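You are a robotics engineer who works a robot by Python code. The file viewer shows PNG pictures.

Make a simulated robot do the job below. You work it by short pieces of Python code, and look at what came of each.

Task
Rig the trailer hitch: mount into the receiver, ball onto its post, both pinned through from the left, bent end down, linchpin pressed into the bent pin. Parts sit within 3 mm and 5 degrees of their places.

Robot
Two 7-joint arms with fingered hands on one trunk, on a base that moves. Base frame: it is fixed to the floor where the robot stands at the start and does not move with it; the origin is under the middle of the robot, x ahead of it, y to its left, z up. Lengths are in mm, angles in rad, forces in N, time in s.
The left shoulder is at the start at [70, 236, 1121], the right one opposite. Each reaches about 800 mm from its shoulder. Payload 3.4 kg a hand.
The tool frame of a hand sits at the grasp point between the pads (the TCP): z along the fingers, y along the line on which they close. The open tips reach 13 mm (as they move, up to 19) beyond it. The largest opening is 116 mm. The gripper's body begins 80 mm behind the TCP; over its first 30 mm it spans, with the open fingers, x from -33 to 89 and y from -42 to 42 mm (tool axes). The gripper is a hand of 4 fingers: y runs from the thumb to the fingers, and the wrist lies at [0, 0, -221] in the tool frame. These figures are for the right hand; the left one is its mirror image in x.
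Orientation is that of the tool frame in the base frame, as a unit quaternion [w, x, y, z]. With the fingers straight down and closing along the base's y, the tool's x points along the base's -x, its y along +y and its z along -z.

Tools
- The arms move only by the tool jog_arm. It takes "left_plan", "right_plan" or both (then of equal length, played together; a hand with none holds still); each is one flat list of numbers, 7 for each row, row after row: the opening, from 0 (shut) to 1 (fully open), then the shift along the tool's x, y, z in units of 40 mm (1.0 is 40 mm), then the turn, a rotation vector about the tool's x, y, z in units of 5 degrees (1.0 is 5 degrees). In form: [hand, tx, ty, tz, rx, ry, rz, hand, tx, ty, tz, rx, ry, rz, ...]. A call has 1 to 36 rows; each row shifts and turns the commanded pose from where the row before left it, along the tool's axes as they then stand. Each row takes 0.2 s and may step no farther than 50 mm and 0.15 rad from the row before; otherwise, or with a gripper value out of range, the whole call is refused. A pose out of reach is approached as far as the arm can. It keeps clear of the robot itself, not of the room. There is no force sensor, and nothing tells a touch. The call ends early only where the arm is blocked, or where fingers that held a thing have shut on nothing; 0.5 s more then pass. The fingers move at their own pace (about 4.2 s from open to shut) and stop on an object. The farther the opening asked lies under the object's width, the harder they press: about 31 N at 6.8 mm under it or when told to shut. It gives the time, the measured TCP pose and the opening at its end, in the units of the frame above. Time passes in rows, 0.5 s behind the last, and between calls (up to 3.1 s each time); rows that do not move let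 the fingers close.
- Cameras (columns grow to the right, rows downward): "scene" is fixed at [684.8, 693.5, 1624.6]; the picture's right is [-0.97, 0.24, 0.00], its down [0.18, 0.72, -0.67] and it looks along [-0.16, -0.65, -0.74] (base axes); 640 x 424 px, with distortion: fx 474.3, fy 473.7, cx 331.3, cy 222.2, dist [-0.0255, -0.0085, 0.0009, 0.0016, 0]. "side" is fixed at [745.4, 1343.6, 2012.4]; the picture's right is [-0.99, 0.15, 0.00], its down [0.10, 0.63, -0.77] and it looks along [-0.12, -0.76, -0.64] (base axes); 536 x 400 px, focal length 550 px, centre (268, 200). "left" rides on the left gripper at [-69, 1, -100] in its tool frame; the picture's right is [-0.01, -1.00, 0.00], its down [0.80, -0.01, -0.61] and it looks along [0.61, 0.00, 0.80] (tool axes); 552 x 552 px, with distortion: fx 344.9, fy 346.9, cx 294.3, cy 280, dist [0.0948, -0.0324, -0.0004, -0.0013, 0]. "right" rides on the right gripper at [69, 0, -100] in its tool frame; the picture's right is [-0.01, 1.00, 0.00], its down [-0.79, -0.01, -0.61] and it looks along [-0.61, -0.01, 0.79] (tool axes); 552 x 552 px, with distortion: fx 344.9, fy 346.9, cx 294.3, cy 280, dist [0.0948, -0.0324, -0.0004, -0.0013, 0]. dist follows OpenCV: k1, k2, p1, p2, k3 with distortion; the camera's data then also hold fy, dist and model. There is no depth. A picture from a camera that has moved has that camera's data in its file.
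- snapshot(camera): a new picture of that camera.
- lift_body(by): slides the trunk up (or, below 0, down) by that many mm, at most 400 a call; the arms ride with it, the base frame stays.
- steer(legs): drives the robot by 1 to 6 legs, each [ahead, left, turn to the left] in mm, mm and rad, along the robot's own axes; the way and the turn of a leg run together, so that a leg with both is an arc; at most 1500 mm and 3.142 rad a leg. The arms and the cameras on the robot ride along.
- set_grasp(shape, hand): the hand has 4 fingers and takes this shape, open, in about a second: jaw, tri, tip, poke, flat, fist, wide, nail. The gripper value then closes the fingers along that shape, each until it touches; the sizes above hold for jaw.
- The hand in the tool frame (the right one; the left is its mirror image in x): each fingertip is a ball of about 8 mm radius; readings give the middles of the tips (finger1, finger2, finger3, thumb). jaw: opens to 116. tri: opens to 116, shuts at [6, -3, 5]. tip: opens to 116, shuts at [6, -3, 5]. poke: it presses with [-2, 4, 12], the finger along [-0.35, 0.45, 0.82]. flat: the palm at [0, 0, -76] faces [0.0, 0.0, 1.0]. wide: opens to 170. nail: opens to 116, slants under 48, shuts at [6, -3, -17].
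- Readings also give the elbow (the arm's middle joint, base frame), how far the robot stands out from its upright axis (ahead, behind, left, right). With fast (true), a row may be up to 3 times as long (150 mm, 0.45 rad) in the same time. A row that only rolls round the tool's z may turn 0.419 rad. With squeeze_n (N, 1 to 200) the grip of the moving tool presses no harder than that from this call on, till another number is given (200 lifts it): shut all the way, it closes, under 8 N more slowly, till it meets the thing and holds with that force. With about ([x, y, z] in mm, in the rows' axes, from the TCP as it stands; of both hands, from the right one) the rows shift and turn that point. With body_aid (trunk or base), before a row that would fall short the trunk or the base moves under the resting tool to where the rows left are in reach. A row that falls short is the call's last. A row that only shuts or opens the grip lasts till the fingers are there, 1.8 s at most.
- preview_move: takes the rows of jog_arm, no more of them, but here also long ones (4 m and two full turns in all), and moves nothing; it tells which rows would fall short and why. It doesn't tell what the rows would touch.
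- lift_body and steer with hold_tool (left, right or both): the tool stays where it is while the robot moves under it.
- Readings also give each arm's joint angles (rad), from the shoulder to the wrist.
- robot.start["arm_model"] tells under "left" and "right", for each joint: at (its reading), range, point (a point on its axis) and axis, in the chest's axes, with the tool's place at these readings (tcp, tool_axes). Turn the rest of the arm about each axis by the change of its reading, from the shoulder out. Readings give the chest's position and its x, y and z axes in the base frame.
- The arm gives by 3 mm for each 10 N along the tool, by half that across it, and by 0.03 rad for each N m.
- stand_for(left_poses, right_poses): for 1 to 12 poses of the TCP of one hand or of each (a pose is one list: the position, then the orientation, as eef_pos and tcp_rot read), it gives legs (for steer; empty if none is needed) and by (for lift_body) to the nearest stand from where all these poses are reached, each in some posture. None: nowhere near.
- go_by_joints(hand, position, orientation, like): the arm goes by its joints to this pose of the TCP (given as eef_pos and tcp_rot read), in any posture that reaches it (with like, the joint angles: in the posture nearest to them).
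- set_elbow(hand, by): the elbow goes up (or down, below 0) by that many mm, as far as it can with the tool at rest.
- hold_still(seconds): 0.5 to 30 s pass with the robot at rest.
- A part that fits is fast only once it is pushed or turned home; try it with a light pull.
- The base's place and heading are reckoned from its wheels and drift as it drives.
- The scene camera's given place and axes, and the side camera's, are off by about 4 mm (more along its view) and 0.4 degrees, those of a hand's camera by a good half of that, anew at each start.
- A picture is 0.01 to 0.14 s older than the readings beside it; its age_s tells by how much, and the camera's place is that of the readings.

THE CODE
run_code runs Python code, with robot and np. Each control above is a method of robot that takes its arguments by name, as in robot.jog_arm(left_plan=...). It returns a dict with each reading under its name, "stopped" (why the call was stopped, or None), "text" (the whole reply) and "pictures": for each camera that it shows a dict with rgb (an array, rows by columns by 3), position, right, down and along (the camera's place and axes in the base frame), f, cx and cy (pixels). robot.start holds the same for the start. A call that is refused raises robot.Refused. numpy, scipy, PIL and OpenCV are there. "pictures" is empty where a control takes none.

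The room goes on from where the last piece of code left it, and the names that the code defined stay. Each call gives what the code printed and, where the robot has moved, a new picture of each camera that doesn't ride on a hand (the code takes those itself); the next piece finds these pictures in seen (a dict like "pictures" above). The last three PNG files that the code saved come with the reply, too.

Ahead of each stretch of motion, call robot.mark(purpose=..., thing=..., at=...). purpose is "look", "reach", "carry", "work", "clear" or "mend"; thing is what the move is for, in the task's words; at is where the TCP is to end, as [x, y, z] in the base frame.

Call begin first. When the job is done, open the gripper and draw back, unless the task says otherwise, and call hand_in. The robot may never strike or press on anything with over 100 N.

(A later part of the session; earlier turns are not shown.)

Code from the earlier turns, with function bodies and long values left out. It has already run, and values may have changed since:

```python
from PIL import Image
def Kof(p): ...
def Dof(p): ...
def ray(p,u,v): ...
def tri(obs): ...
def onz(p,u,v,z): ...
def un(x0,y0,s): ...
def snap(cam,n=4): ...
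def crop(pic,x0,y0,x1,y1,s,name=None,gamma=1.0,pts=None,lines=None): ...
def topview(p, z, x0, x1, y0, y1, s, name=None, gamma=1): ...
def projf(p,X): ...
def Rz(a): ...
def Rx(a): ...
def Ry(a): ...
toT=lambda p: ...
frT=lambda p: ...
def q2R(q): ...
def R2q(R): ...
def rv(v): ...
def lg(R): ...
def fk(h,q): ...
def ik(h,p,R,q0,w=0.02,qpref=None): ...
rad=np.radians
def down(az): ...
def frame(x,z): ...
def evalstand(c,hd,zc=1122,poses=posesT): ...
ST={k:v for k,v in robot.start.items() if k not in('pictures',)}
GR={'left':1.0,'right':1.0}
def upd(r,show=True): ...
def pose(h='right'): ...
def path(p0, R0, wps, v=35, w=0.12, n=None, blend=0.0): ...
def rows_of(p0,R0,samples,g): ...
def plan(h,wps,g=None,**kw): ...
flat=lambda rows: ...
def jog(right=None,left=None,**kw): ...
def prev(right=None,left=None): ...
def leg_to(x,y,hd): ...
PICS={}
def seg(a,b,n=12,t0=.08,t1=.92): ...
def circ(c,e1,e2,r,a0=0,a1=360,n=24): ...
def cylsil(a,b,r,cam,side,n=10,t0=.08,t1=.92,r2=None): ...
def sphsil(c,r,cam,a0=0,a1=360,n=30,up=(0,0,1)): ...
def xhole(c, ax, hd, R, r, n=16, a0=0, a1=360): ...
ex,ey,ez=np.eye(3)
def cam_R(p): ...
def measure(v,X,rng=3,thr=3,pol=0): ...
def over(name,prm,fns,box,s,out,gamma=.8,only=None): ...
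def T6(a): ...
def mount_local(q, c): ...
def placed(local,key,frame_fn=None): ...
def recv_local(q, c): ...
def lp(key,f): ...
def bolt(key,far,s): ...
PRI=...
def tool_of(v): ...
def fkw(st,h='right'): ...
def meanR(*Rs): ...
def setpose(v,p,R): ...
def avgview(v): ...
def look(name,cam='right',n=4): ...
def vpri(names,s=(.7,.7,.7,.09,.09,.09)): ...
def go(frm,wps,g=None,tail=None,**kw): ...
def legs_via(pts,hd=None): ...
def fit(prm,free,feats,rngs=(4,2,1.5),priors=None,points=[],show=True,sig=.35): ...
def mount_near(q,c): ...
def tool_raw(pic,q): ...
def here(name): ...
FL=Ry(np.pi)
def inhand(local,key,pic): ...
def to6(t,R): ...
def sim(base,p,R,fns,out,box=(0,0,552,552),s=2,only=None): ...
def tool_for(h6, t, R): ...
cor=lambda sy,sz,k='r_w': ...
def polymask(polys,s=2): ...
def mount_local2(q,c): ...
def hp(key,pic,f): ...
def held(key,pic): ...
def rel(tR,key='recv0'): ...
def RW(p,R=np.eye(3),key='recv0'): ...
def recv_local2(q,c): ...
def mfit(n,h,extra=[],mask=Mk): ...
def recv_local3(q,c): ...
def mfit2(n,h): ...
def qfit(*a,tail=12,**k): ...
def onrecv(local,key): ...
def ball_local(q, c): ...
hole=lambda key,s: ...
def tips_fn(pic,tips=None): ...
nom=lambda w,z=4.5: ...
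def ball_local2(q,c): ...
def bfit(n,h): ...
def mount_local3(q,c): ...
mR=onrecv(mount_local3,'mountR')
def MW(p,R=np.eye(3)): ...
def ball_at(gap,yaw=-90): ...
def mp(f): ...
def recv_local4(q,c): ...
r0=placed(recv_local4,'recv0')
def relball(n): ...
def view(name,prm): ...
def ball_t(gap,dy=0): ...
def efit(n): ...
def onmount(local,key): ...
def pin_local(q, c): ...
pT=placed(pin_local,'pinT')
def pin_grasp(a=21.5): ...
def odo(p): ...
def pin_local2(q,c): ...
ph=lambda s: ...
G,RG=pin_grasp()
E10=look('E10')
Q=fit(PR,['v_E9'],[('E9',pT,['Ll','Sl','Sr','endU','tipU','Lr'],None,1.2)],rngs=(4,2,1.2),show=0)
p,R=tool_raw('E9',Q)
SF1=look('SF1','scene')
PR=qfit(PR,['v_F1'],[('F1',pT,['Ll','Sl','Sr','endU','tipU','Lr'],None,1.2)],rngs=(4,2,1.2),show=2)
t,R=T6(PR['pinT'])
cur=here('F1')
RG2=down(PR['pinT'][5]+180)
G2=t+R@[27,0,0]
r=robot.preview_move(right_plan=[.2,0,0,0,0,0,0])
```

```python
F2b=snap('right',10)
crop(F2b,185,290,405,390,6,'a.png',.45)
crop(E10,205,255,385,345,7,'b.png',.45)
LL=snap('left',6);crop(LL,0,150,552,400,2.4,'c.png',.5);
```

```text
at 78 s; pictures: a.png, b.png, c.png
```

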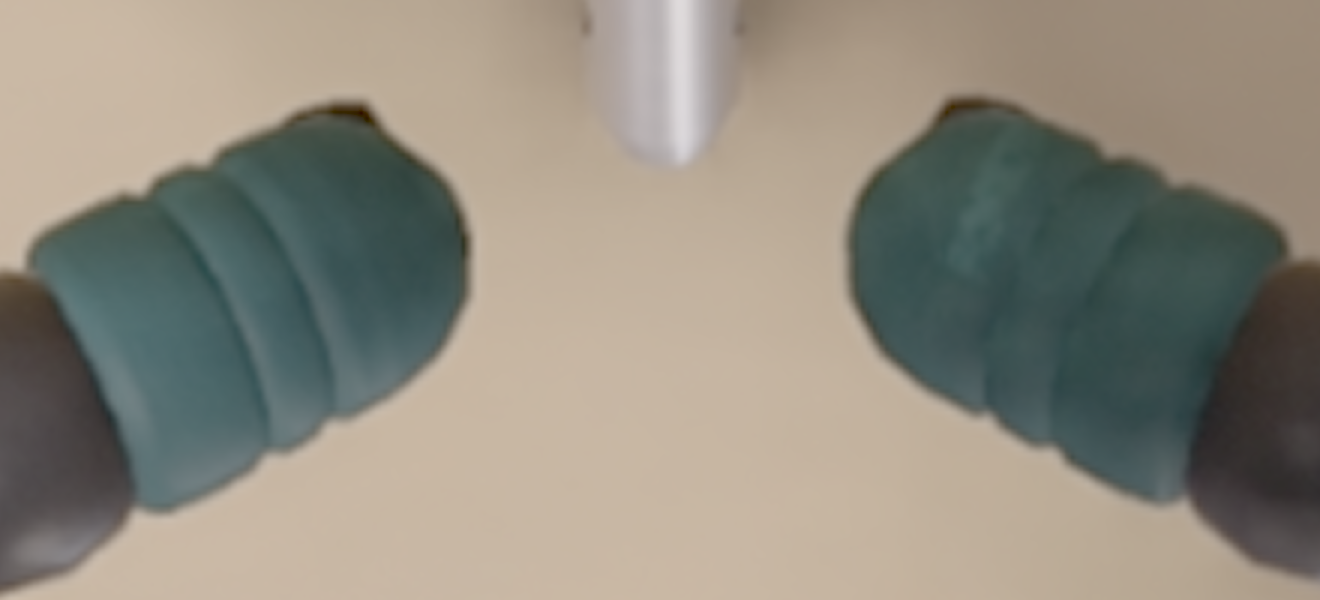

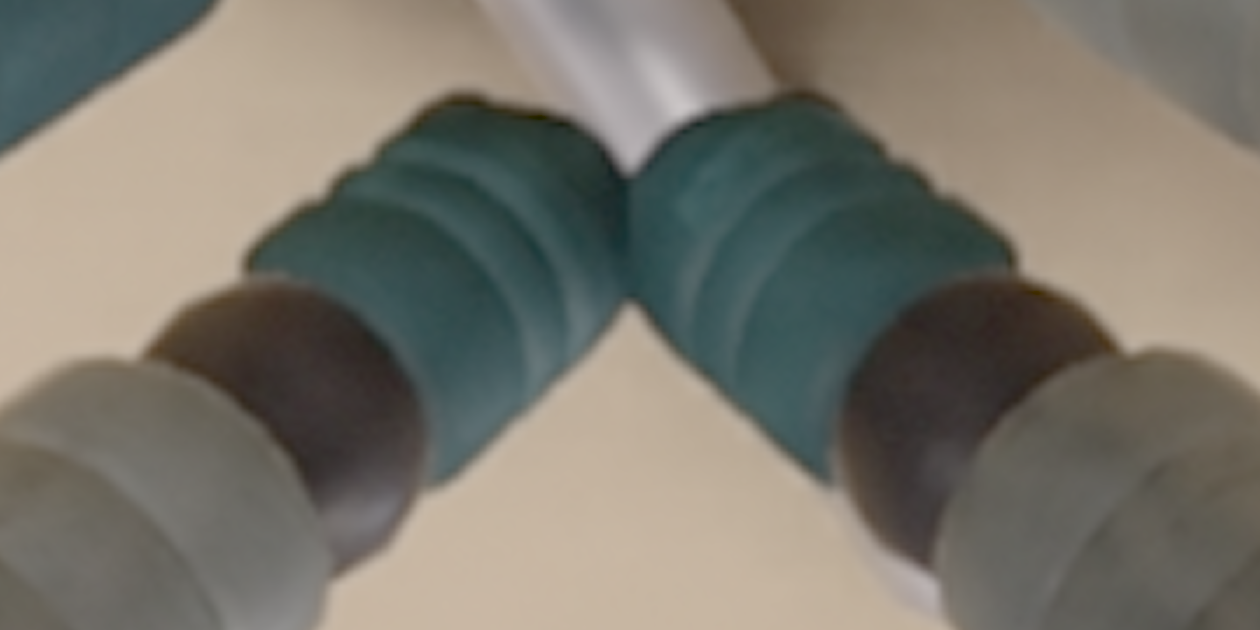

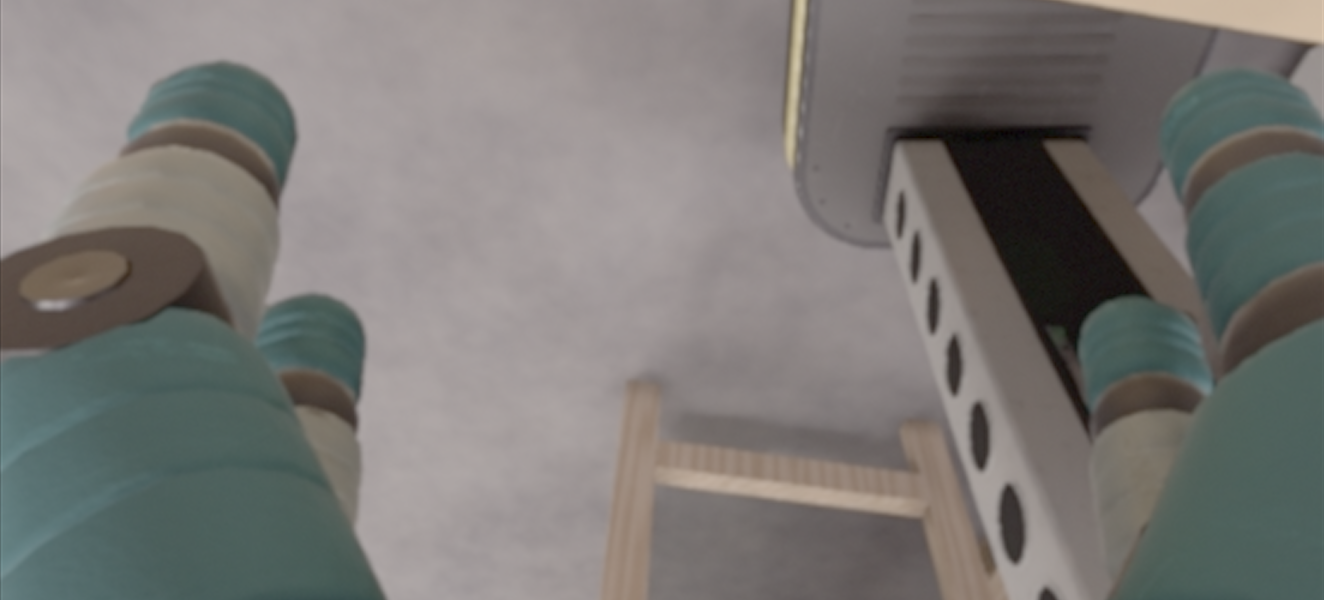

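```python
pE=['Ll','Sl','Sr','endU','tipU','Lr']
PR=qfit(PR,['v_F2'],[('F2',pT,pE,None,1.2)],rngs=(4,2,1.2),show=2)
t,R=T6(PR['pinT']);G2=t+R@[27.3,0,0];cur=here('F2');print(cur[1].T@(G2-cur[0]))
ztab=t[2]-6.35
go(cur,[(np.r_[G2[:2],ztab-9.8],RG2)],g=.2,v=9,tail=[.2]);print(ST['right_fingertips'])
F3=look('F3');vpri(['F3'])
PR=qfit(PR,['v_F3'],[('F3',pT,pE,None,1.2)],rngs=(5,2,1.2),show=2);cur=here('F3');print(cur[1].T@(G2-cur[0]))
over('F3',PR,[pT],(150,100,480,420),3.5,'a.png',.6,only=['end','tip']);
```

```text
v_F2 [ 0.41  0.32  0.61  0.01 -0.02  0.11] +- [0.05 0.05 0.12 0.08 0.09 0.05]

F2 Ll:-0.12/0.18(22) Sl:0.13/0.12(14) Sr:-0.15/0.05(13) endU:0.05/0.26(8) tipU:-0.09/0.23(5) Lr:0.06/0.28(21)

[-0.72845591 -0.46947837 29.07370821]
stopped: None | t 80.4 R [763.4, -321.3, 750.6] [0.0, 0.826, 0.563, 0.0] w 23.1 q [1.267, 1.185, -1.693, 1.948, -1.836, 1.241, -1.627] elb [619.5, -571.4, 1078.7] base [282.4, -179.7, 0.329] chest [285.0, -177.7, 1119.7]
[[19.0, 19.8, -17.7], [-18.8, 18.7, -17.4], [-18.8, -18.9, -18.3], [19.4, -18.4, -18.1]]
v_F3 [ 0.89 -0.11  0.48  0.1  -0.06  0.02] +- [0.03 0.03 0.08 0.08 0.08 0.04]

F3 Ll:-0.02/0.24(21) Sl:0.08/0.31(12) Sr:0.03/0.12(14) endU:0.11/0.20(8) tipU:0.59/0.36(3) Lr:0.14/0.37(22)

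[ -0.41364061   1.0755212  -12.97245772]
at 80 s; pictures: scene, side, a.png
```

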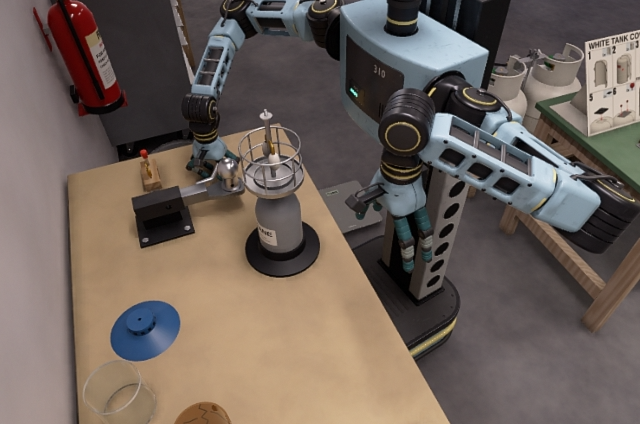

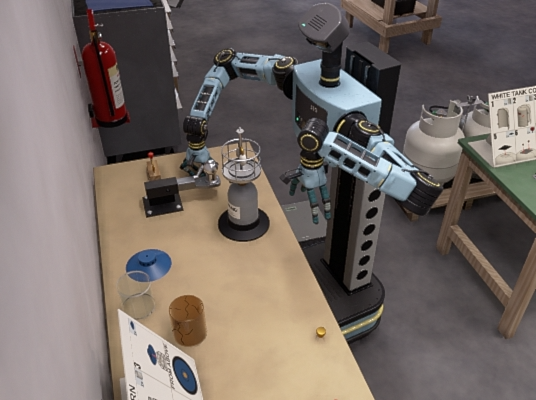

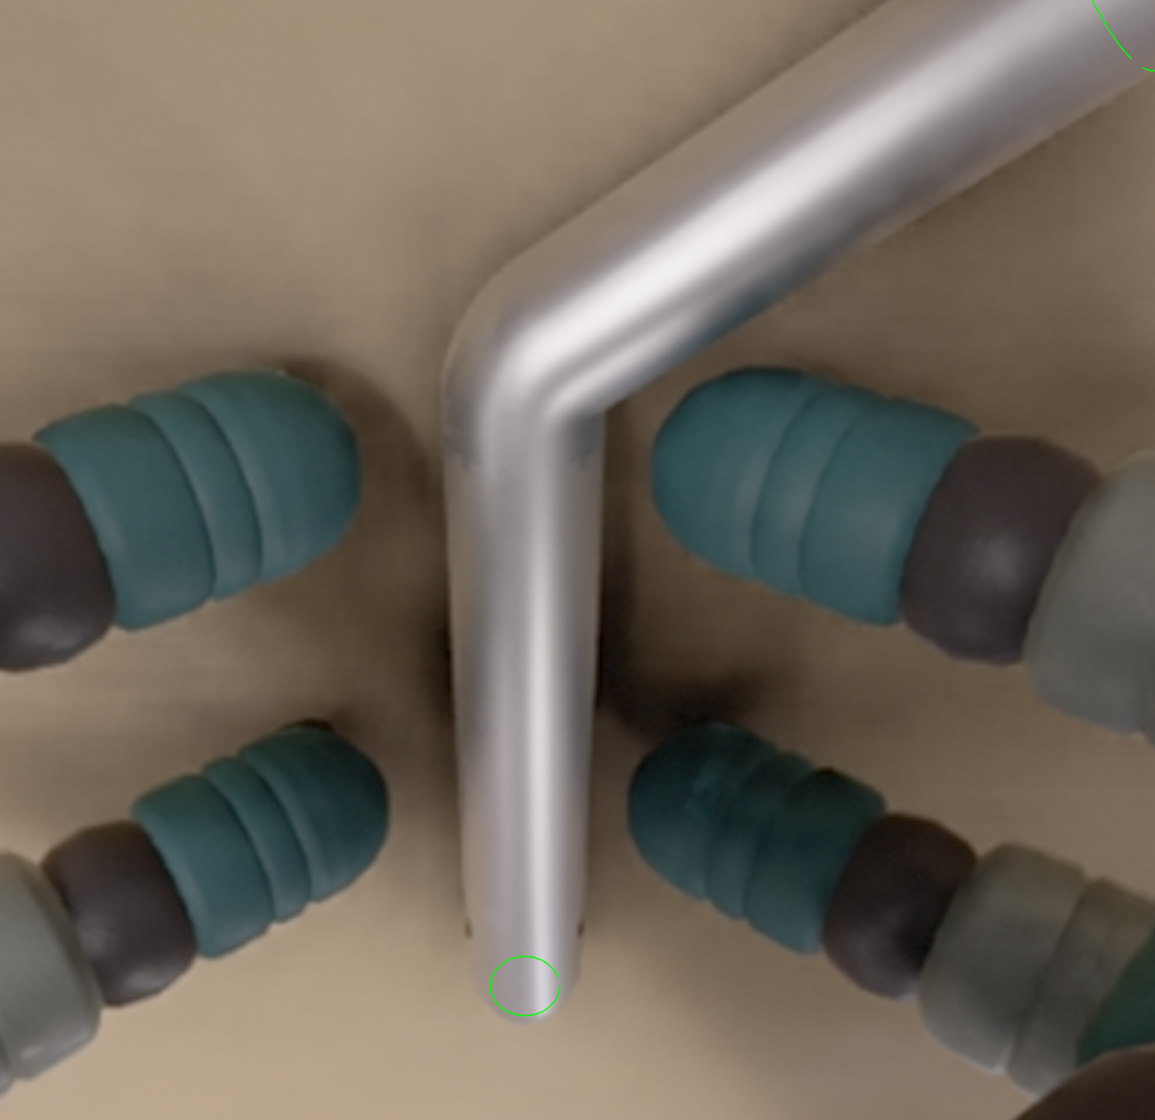

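```python
Z=[0,0,0,0,0,0,0]
jog([[0,0,.8/40,-1.2/40,0,0,0],Z,Z],squeeze_n=5);print(ST['right_fingertips'])
F4=look('F4',n=2)
jog([[0,0,0,-d/40,0,0,0] for d in(1.5,1.2,1,1,1,1,1.5,3,5)]);print(ST['right_fingertips'])
F5=look('F5');vpri(['F4','F5'])
Image.fromarray(np.hstack([crop(F4,210,100,400,420,3.4,None,.6),crop(F5,210,100,400,420,3.4,None,.6)])).save('a.png')
```

```text
stopped: None | t 81.6 R [764.4, -322.0, 750.8] [-0.001, 0.826, 0.564, 0.001] w 10.5 q [1.265, 1.185, -1.693, 1.946, -1.838, 1.239, -1.627] elb [619.9, -570.6, 1075.0] base [282.5, -179.7, 0.329] chest [284.4, -178.7, 1119.3]
[[19.9, 12.9, -19.2], [-18.6, 12.6, -19.3], [-18.9, -11.5, -18.8], [19.3, -12.1, -17.6]]
stopped: stopped in row 9 (right hand): the held thing left the tool; the commanded pose is now the measured one | t 84.2 R [765.2, -321.8, 764.8] [0.0, 0.826, 0.564, 0.0] w 0.1 q [1.288, 1.204, -1.676, 1.976, -1.819, 1.276, -1.625] elb [617.0, -570.6, 1080.0] base [282.5, -179.7, 0.329] chest [286.2, -177.6, 1119.9]
[[18.6, 7.2, -16.6], [-19.1, 7.5, -17.3], [-18.6, -6.3, -17.3], [18.9, -5.9, -17.6]]
at 84 s; pictures: scene, side, a.png
```

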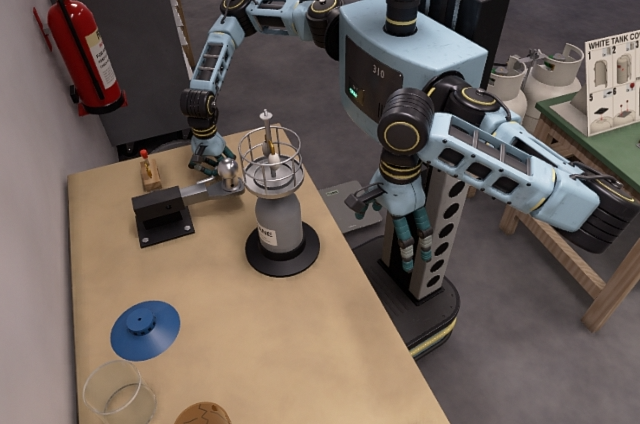

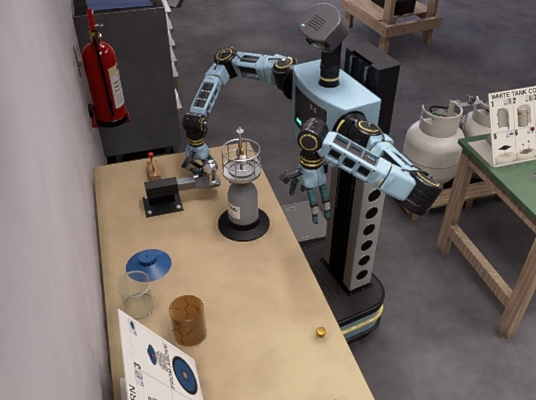

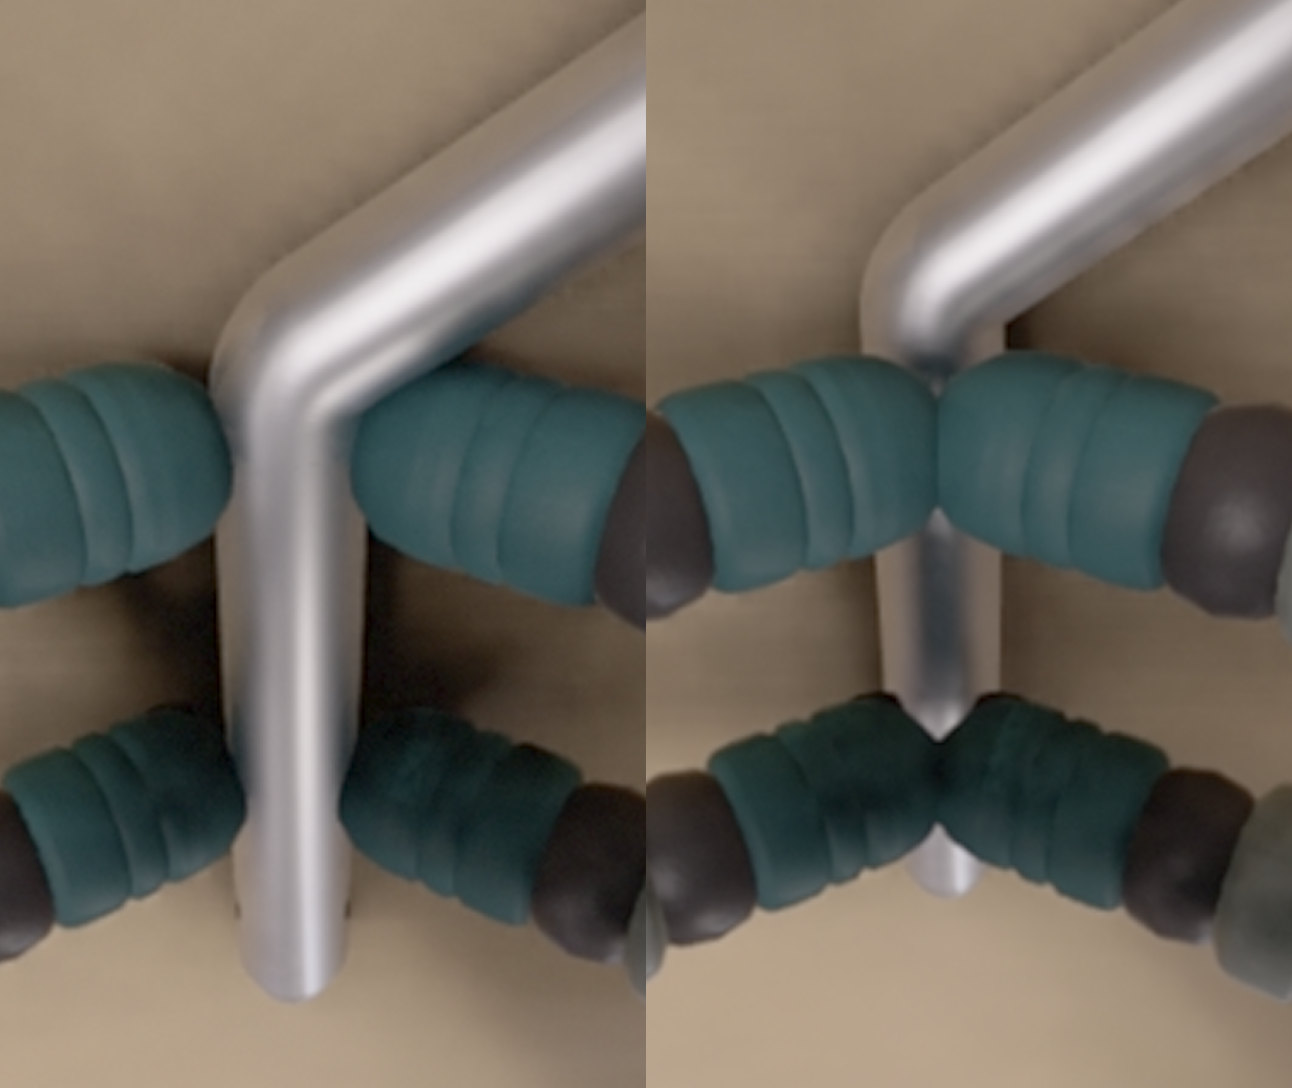

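```python
def tipsq(pic):
    def fn(q,c):
        p,R=tool_raw(pic,q);C={};y1,y2,z=q['tp'+pic]
        for i,t in enumerate([[19,y1,z],[-19,y1,z],[-19,-y2,z],[19,-y2,z]]):
            s=1 if t[1]>0 else -1;cc=p+R@np.array(t)
            C['up%d'%i]=sphsil(cc,8,c,*sorted([s*5,s*30]),8,up=R@ez);C['lo%d'%i]=sphsil(cc,8,c,*sorted([s*120,s*155]),8,up=R@ez);C['in%d'%i]=sphsil(cc,8,c,*sorted([s*70,s*110]),8,up=R@ez)
        return C
    return fn
for n in('F2','F3','F4','F5'):
    T_=np.array(PICS[n]['st']['right_fingertips']);PR['tp'+n]=np.array([T_[:2,1].mean(),-T_[2:,1].mean(),T_[:,2].mean()])
    PR=fit(PR,['tp'+n],[(n,tipsq(n),['lo0','lo3','in0','in3','up3'],None,1.5)],rngs=(4,2),show=0)
    if n in('F4','F5'): PR=fit(PR,['v_'+n],[(n,pT,['Sl','Sr','endU','tipU','Ll','Lr'],None,1.2)],rngs=(5,2,1.2),show=0)
    p,R=here(n);z=(R.T@(G2-p));print(n,PR['tp'+n].round(2),z.round(2),'offset',round(z[2]-PR['tp'+n][2],2))
over('F4',PR,[tipsq('F4'),pT],(150,60,520,420),3,'a.png',.6);
```

```text
F2 [ 17.87  18.82 -16.43] [-0.73 -0.47 29.07] offset 45.51
F3 [ 18.99  19.58 -16.25] [ -0.41   1.08 -12.97] offset 3.28
F4 [ 12.51  12.42 -16.65] [ -0.84  -0.18 -13.89] offset 2.77
F5 [  8.01   5.8  -16.19] [-1.27  0.05  0.05] offset 16.24
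at 84 s; pictures: a.png
```

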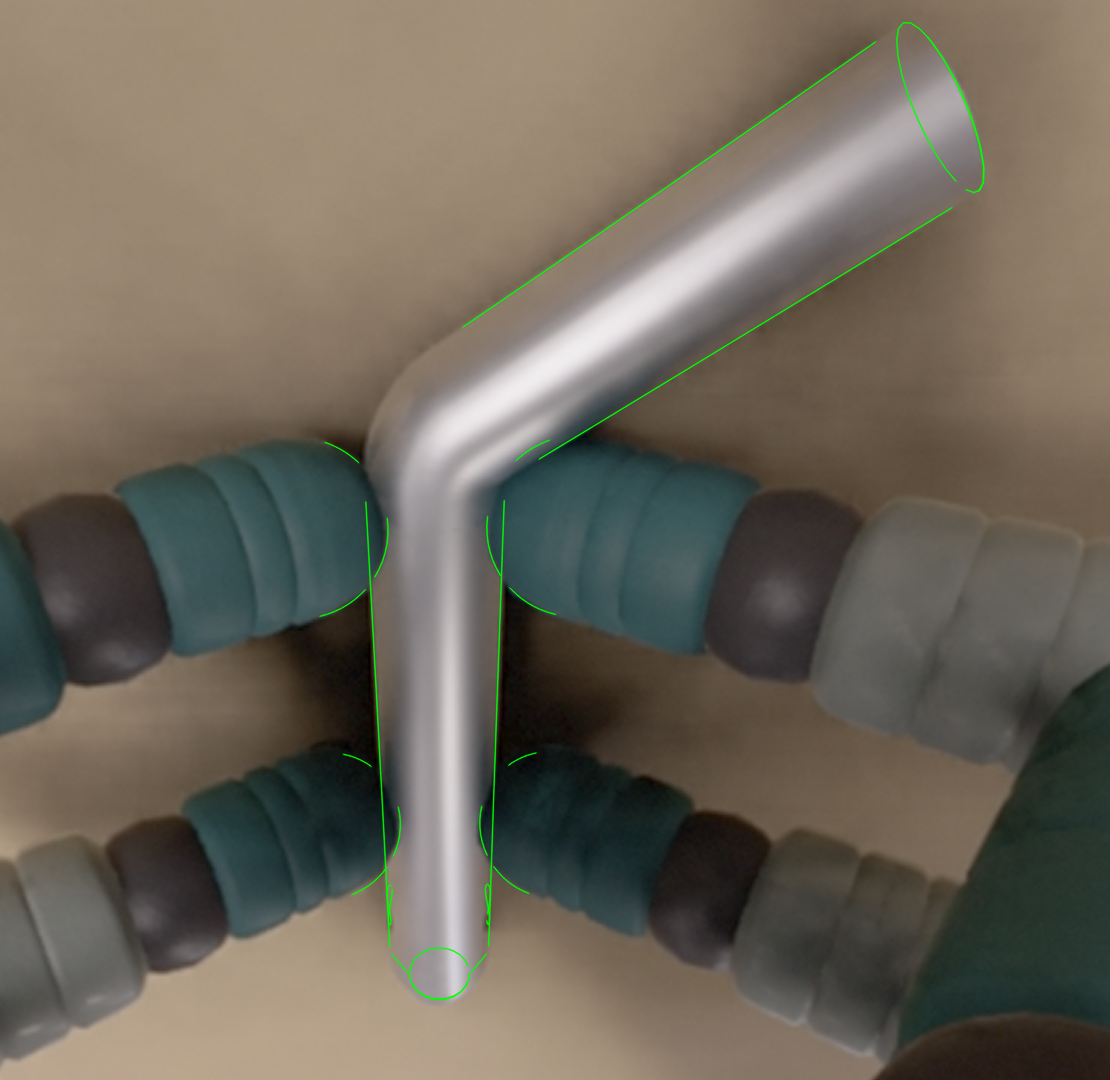

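```python
t,R=T6(PR['pinT']);G2=t+R@[28,0,0];cur=here('F5')
tgt=(G2+[0,0,-20],RG2)
rows=np.vstack([[[.17,0,0,0,0,0,0]],rows_of(*cur,[(cur[0]+(tgt[0]-cur[0])*s,RG2) for s in(.25,.5,.68,.8,.9,1,1)],.17)])
jog(rows);print(ST['right_fingertips'])
def pmeas(n):
    look(n);vpri([n]);T_=np.array(PICS[n]['st']['right_fingertips']);PR['tp'+n]=np.array([T_[:2,1].mean(),-T_[2:,1].mean(),T_[:,2].mean()+1.7])
    PR.update(fit(PR,['tp'+n],[(n,tipsq(n),['lo0','lo3','in0','in3','up3'],None,1.5)],rngs=(4,2),show=0))
    PR.update(fit(PR,['v_'+n],[(n,pT,['Sl','Sr','endU','tipU','Ll','Lr'],None,1.2)],rngs=(6,3,1.2),show=2))
    p,R=here(n);z=(R.T@(G2-p));print(n,PR['tp'+n].round(2),z.round(2),'offset',round(z[2]-PR['tp'+n][2],2),'rest z',PICS[n]['rest'][0][2].round(1))
pmeas('F6');over('F6',PR,[tipsq('F6'),pT],(150,60,520,420),3,'a.png',.6);
```

```text
stopped: None | t 86.7 R [764.4, -323.9, 750.8] [0.002, 0.826, 0.564, 0.001] w 20.4 q [1.258, 1.19, -1.686, 1.948, -1.841, 1.239, -1.628] elb [618.3, -570.0, 1076.1] base [282.5, -179.7, 0.329] chest [283.8, -177.4, 1118.8]
[[18.8, 17.5, -18.5], [-19.1, 17.9, -18.1], [-18.4, -16.9, -18.6], [19.5, -16.9, -18.6]]
v_F6 [ 0.87 -0.27  0.42  0.09 -0.12 -0.57] +- [0.03 0.04 0.09 0.08 0.08 0.04]

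F6 Sl:0.15/0.27(13) Sr:-0.06/0.20(14) endU:0.24/0.35(2) tipU:0.73/0.46(3) Ll:0.07/0.39(22) Lr:0.02/0.27(23)
F6 [ 17.35  17.69 -16.46] [  0.5   -0.08 -13.79] offset 2.68 rest z 750.0
at 87 s; pictures: scene, side, a.png
```

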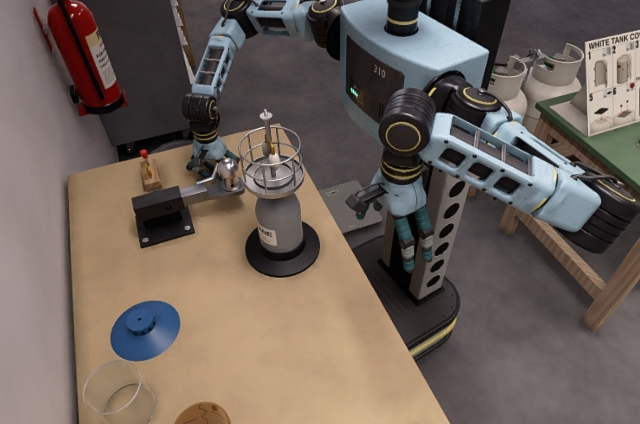

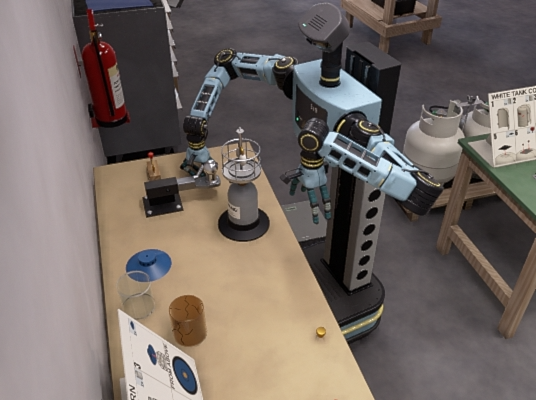

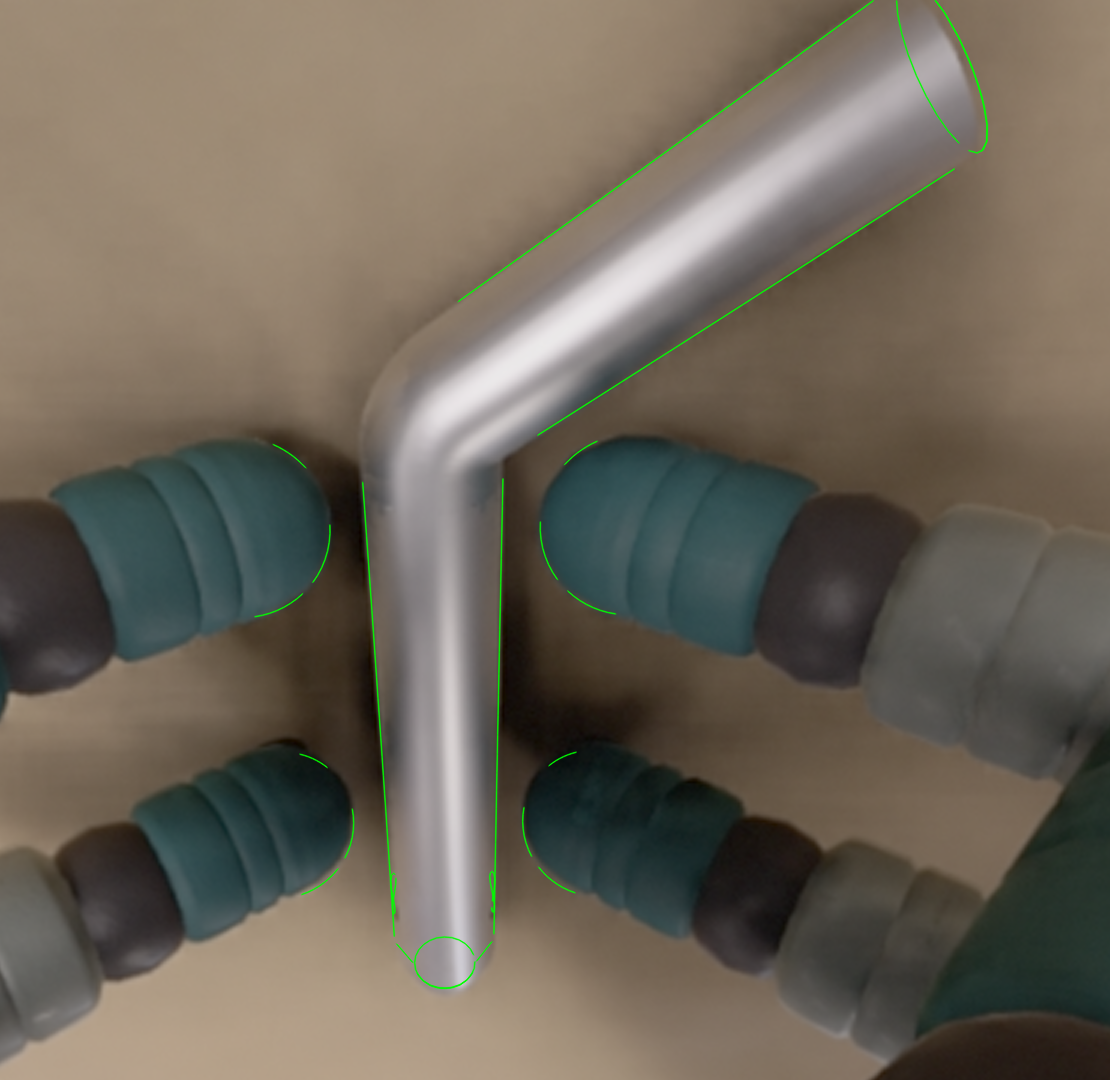

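```python
jog([Z,Z],squeeze_n=18);print(ST['right_fingertips'])
pmeas('F7')
jog([[0,0,0,-d/40,0,0,0] for d in(4,4.5)]);print(ST['right_fingertips'])
look('F8')
d=np.dstack([PICS['F7']['f32'].mean(2),PICS['F8']['f32'].mean(2),PICS['F8']['f32'].mean(2)])
Image.fromarray(np.hstack([crop(d,210,100,400,420,3.4,None,.6),crop(PICS['F8'],210,100,400,420,3.4,None,.6)])).save('a.png')
```

```text
stopped: None | t 88.0 R [763.9, -323.9, 748.3] [0.001, 0.826, 0.564, 0.001] w 10.3 q [1.255, 1.189, -1.688, 1.946, -1.843, 1.237, -1.628] elb [618.8, -572.8, 1077.2] base [282.5, -179.7, 0.329] chest [285.0, -178.0, 1121.0]
[[19.3, 11.0, -20.1], [-19.2, 11.0, -20.4], [-19.3, -10.1, -20.8], [19.0, -10.8, -19.7]]
v_F7 [ 1.15 -0.24  0.09  0.06 -0.03 -0.05] +- [0.05 0.09 0.13 0.08 0.08 0.05]

F7 Sl:0.11/0.17(14) Sr:-0.07/0.08(14) endU:none tipU:0.49/0.40(3) Ll:0.04/0.34(12) Lr:-0.08/0.42(14)
F7 [ 11.06  11.57 -18.29] [  0.18  -0.17 -15.59] offset 2.7 rest z 749.6
stopped: None | t 88.8 R [765.4, -324.9, 752.4] [0.0, 0.826, 0.564, -0.001] w 9.1 q [1.262, 1.196, -1.681, 1.958, -1.838, 1.25, -1.628] elb [617.3, -570.9, 1080.4] base [282.5, -179.7, 0.329] chest [287.5, -177.3, 1119.4]
[[18.8, 11.5, -19.9], [-19.2, 11.0, -19.4], [-18.8, -11.6, -18.1], [19.4, -10.8, -18.7]]
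at 89 s; pictures: scene, side, a.png
```

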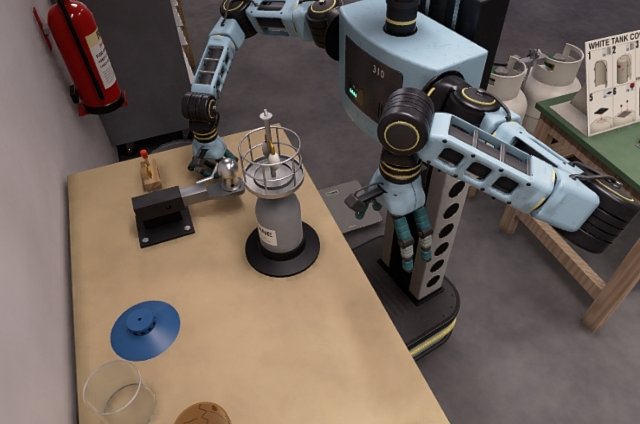

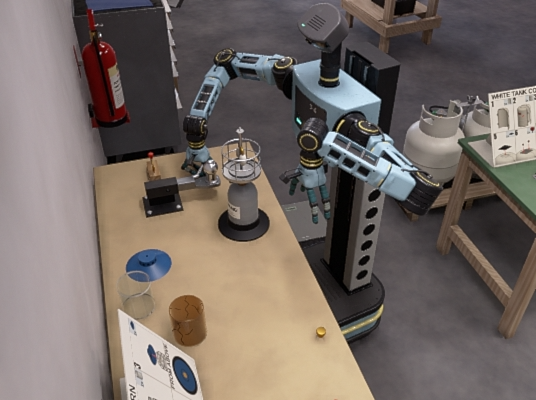

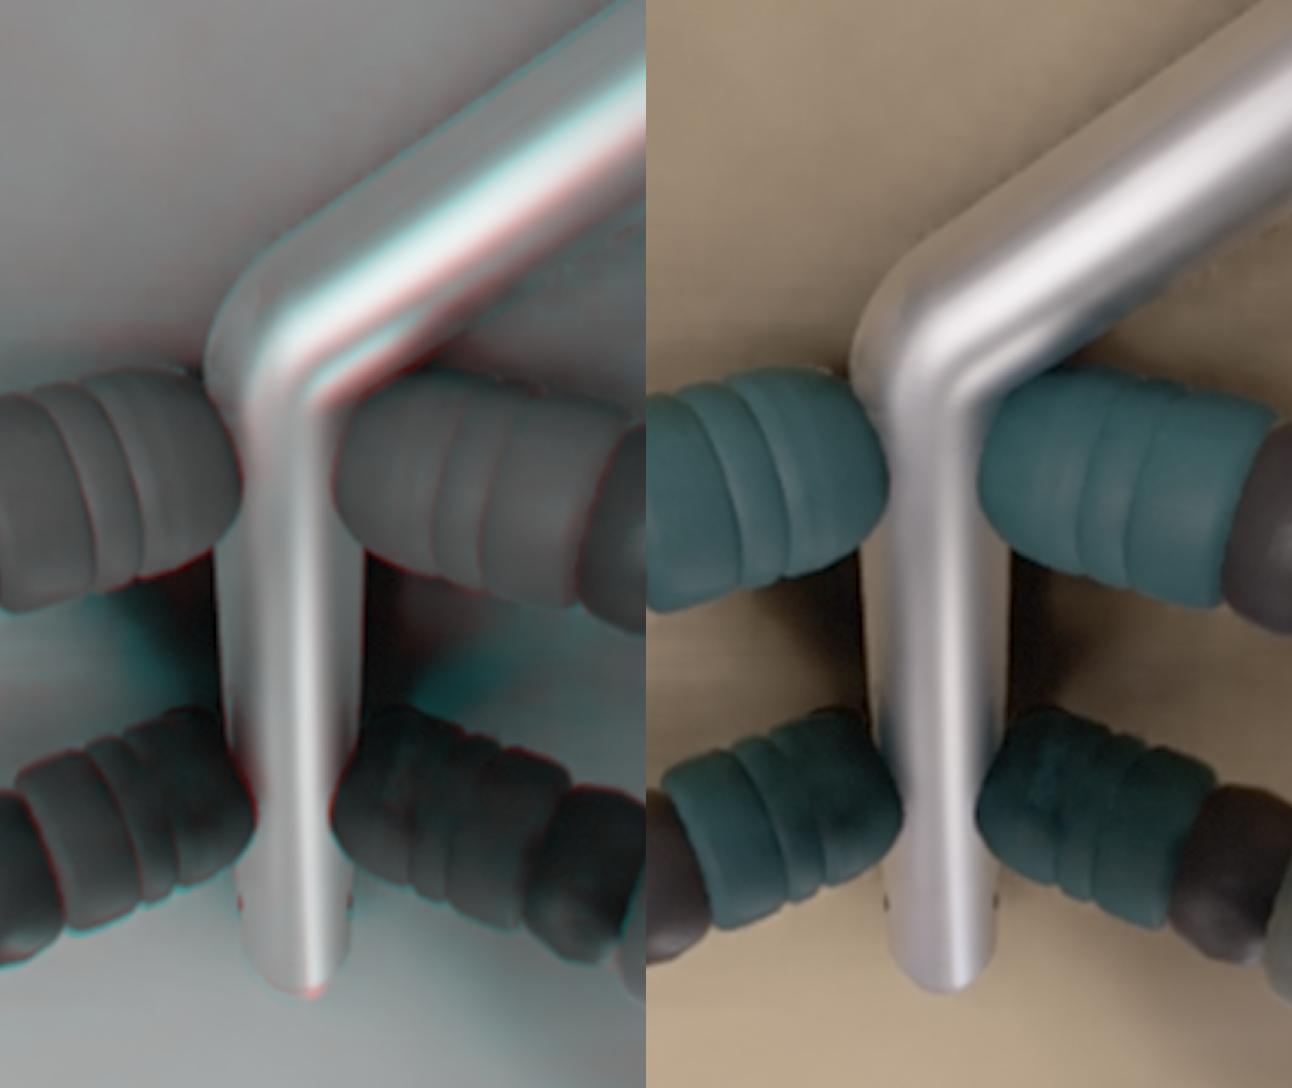

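```python
MkP=np.ones((552,552),np.uint8);MkP[205:266,:]=0;MkP[305:356,:]=0
def pfit(n,h,show=1,rngs=(4,2,1.2)):
    vpri([n]);PR['p'+n]=np.array(h).copy();PRI['p'+n]=(np.array(h).copy(),[2,2,2,5,3,3])
    PR.update(fit(PR,['p'+n],[(n,inhand(pin_local,'p'+n,n),['Sl','Sr','endU','tipU','Ll','Lr'],MkP,1.2)],rngs=rngs,show=show))
p,R=here('F7');t_,R_=T6(PR['pinT']);h0=to6((R@FL).T@(t_-p),(R@FL).T@R_);print(h0)
pfit('F7',h0);pfit('F8',PR['pF7'])
look('F8b');pfit('F8b',PR['pF8'])
jog([[0,0,0,-d/40,0,0,0] for d in(3,3)]);print(ST['right_fingertips'])
look('F9');pfit('F9',PR['pF8'])
over('F9',PR,[inhand(pin_local,'pF9','F9')],(150,60,520,420),3,'a.png',.6);
```

```text
[-28.18392424  -0.24076741  15.52542796  -0.21673303  -0.12998423   0.1413221 ]
pF7 [-27.91  -0.27  14.98   0.2   -1.     0.12] +- [0.03 0.05 0.14 0.38 0.12 0.07]

F7 Sl:-0.18/0.15(12) Sr:0.11/0.07(14) endU:0.15/0.26(8) tipU:-0.07/0.41(8) Ll:0.13/0.32(9) Lr:0.15/0.38(10)
pF8 [-27.91  -0.48  13.71   0.41  -0.87   0.41] +- [0.02 0.05 0.15 0.38 0.13 0.06]

F8 Sl:-0.10/0.18(11) Sr:0.08/0.09(14) endU:0.03/0.19(8) tipU:-0.14/0.47(8) Ll:0.11/0.27(9) Lr:0.18/0.51(9)
pF8b [-27.91  -0.46  13.67   0.42  -0.9    0.38] +- [0.03 0.05 0.15 0.37 0.13 0.07]

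F8b Sl:-0.11/0.20(11) Sr:0.07/0.09(14) endU:0.04/0.19(7) tipU:-0.16/0.50(8) Ll:0.11/0.29(9) Lr:0.14/0.49(9)
stopped: None | t 90.0 R [764.2, -323.1, 759.0] [0.0, 0.826, 0.564, -0.001] w 9.1 q [1.271, 1.203, -1.674, 1.969, -1.829, 1.264, -1.628] elb [619.1, -571.4, 1078.7] base [282.5, -179.7, 0.329] chest [287.6, -177.3, 1119.5]
[[18.8, 11.5, -19.9], [-19.2, 11.0, -19.4], [-18.8, -11.6, -18.1], [19.4, -10.8, -18.7]]
pF9 [-27.91  -0.45  13.62   0.31  -0.92   0.36] +- [0.03 0.05 0.16 0.39 0.14 0.07]

F9 Sl:-0.10/0.38(10) Sr:0.10/0.11(14) endU:0.05/0.15(7) tipU:-0.23/0.58(8) Ll:0.15/0.27(9) Lr:0.13/0.41(9)
at 90 s; pictures: scene, side, a.png
```

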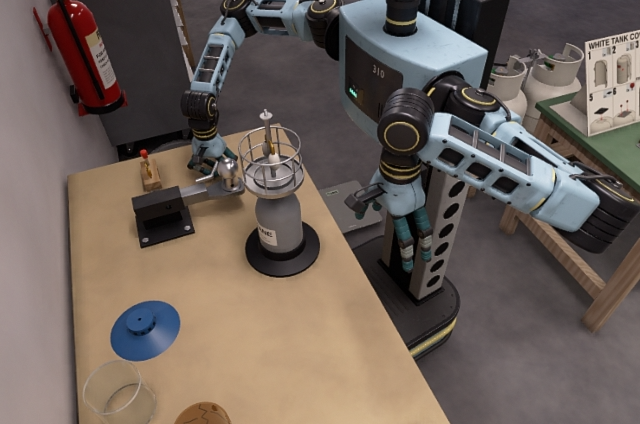

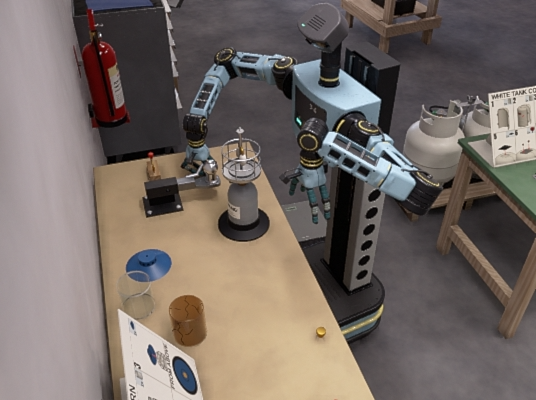

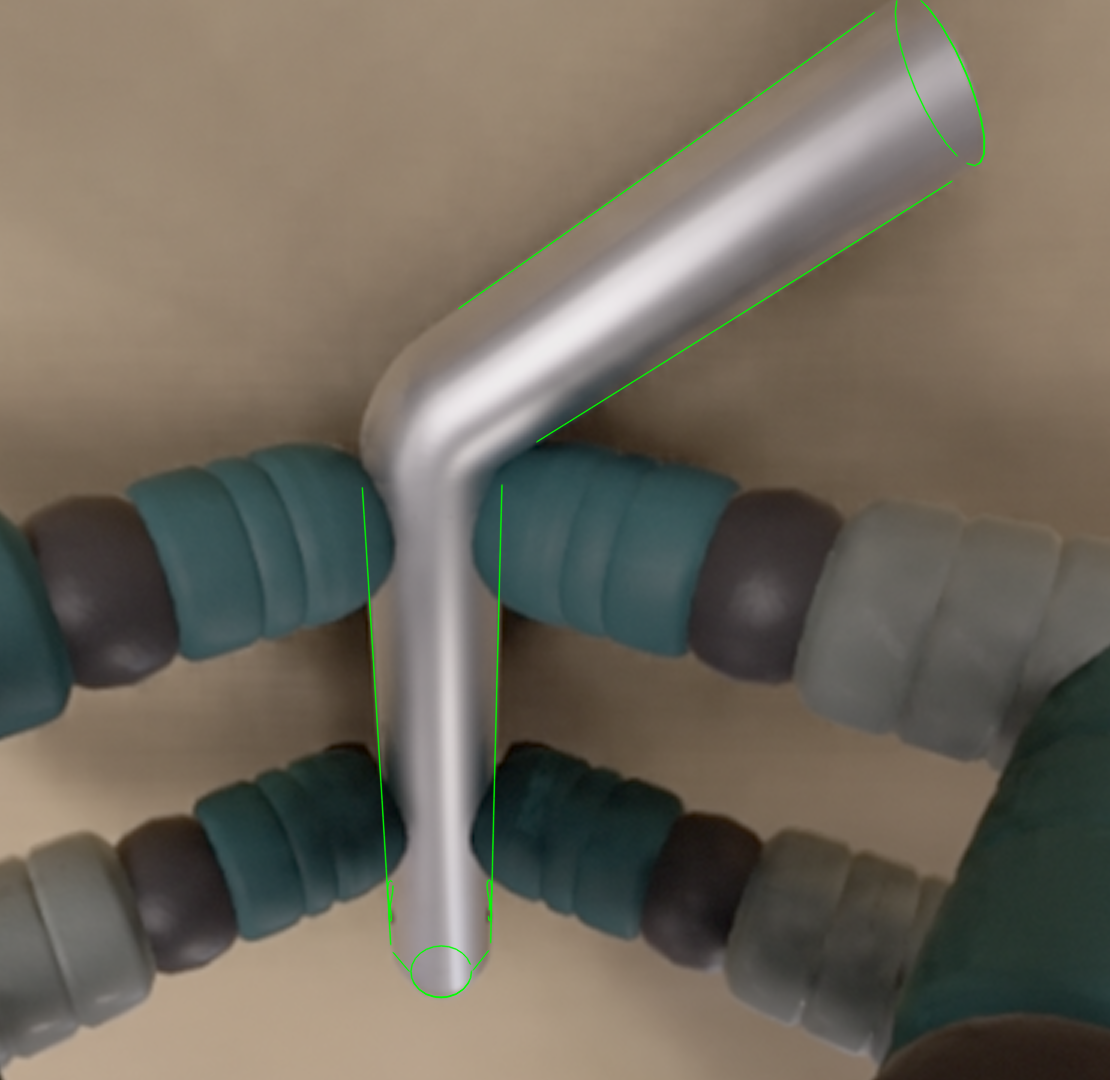

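```python
PB=h0-PR['pF7'];print(PB)
def pin_at(depth,roll=0,dx=0,dz=0):
    return RW([PR['r_hx']+dx,PR['r_w']/2-depth+PR['p_L'],dz],Ry(rad(roll))@Rz(rad(-90)))
tgt=tool_for(PR['pF9']+PB,*pin_at(-10));cur=here('F9')
robot.mark(purpose='carry',thing='bent pin',at=odo(tool_for(PR['pF9']+PB,*pin_at(18))[0]))
tT=toT(tgt[0]);print(tT)
S_=path(*cur,[(frT([-60,-125,810]),meanR(cur[1],cur[1],tgt[1])),(frT([20,-85,868]),tgt[1]),(frT([tT[0],tT[1]+8,868]),tgt[1]),tgt],v=20,blend=1.2)
rows=rows_of(*cur,S_,0);print(len(rows));prev(rows);jog(rows)
look('F10');SF10=look('SF10','scene');pfit('F10',PR['pF9'])
over('F10',PR,[r0,mR],(0,0,552,552),2,'a.png',.6,only=['holel','tl','tr','bl','ft','kt','pl','pbl','fvl','kvl','tol']);
```

```text
[-0.27527947  0.03063908  0.54858775 -0.41618342  0.87135716  0.01786336]
[ 35.3  78.5 819.3]
22
every row is in reach
right fingertips at the last pose, as now bent (base frame): [[872.0, -66.0, 839.0], [878.0, -104.0, 839.0], [856.0, -107.0, 839.0], [851.0, -69.0, 839.0]]
stopped: None | t 94.7 R [864.1, -85.9, 820.5] [0.002, 0.654, 0.756, 0.001] w 9.1 q [1.433, 0.284, -1.592, 1.035, -1.662, 1.452, -2.201] elb [696.3, -335.9, 1079.7] base [282.5, -179.7, 0.329] chest [286.3, -177.3, 1119.7]
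pF10 [-27.87  -0.46  13.76  -0.48  -1.01   0.51] +- [0.02 0.05 0.15 0.4  0.14 0.06]

F10 Sl:-0.07/0.15(13) Sr:0.09/0.15(11) endU:0.05/0.12(8) tipU:0.02/0.16(5) Ll:-0.06/0.22(9) Lr:0.11/0.38(9)
at 95 s; pictures: scene, side, a.png
```

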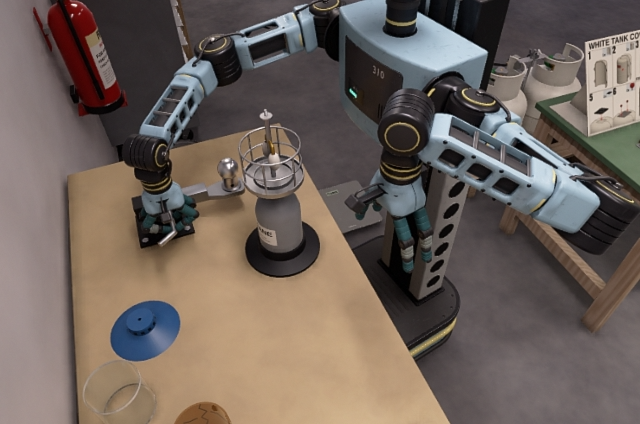

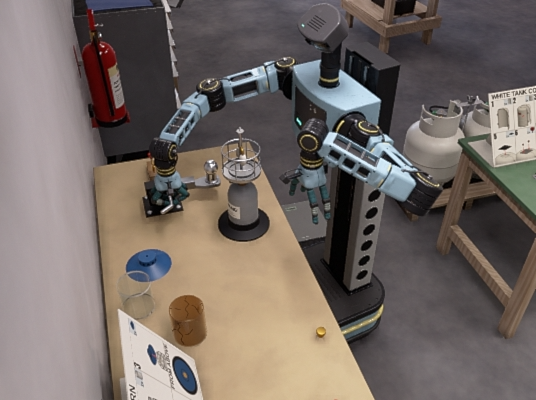

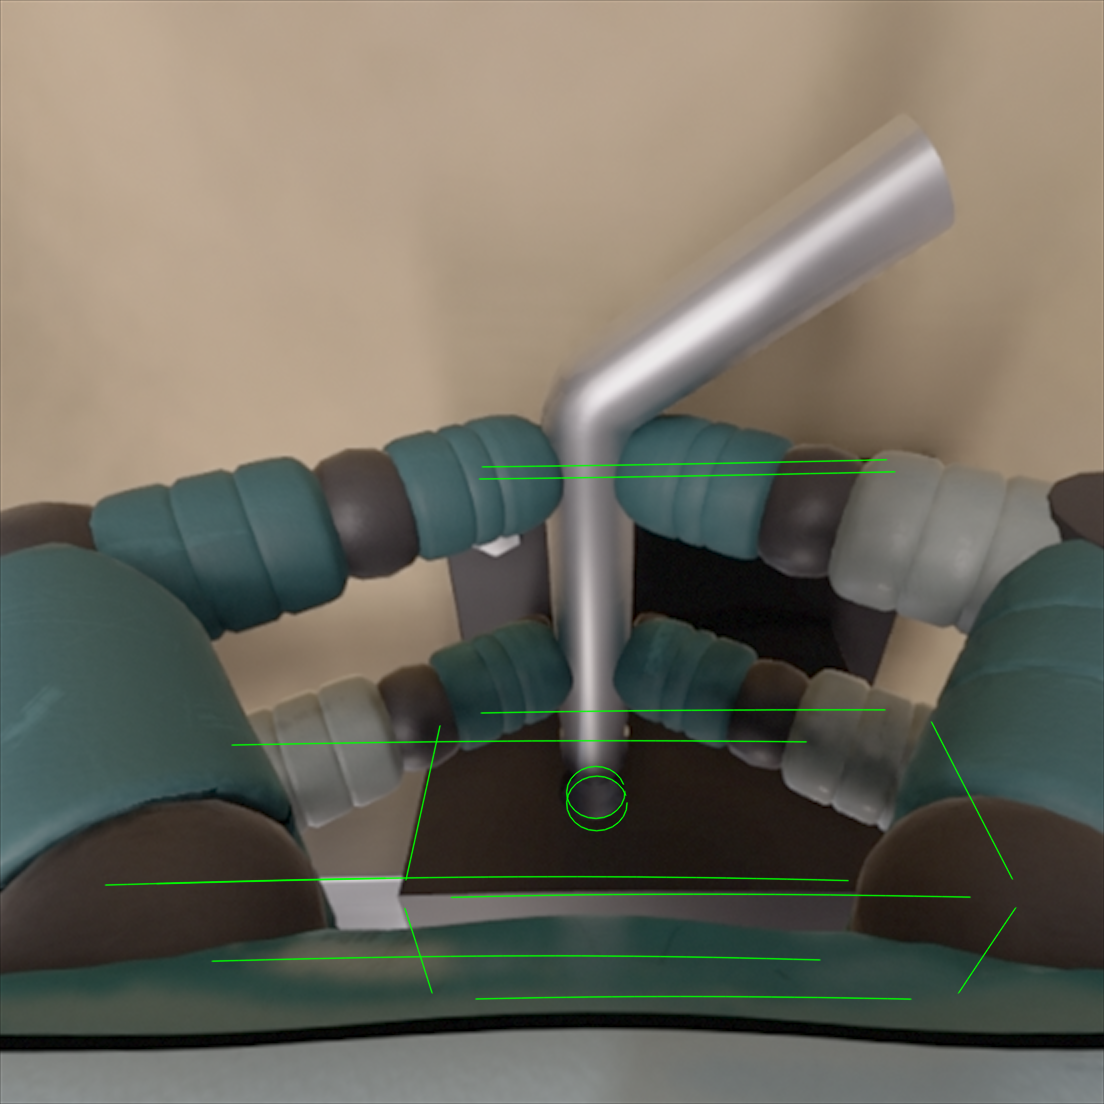

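```python
v=snap('right',16);PICS['F10']['f32']=v['f32']
def boost(pic,box,s,name,hi=60,lines=None,lo=0,g=.7):
    v=dict(pic);v['f32']=np.clip((pic['f32']-lo)/(hi-lo),0,1)*255;return crop(v,*box,s,name,g,lines=lines)
boost(PICS['F10'],(250,340,345,435),11,'a.png',45)
boost(PICS['F10'],(150,220,480,470),3.6,'b.png',90);
```

```text
at 95 s; pictures: a.png, b.png
```

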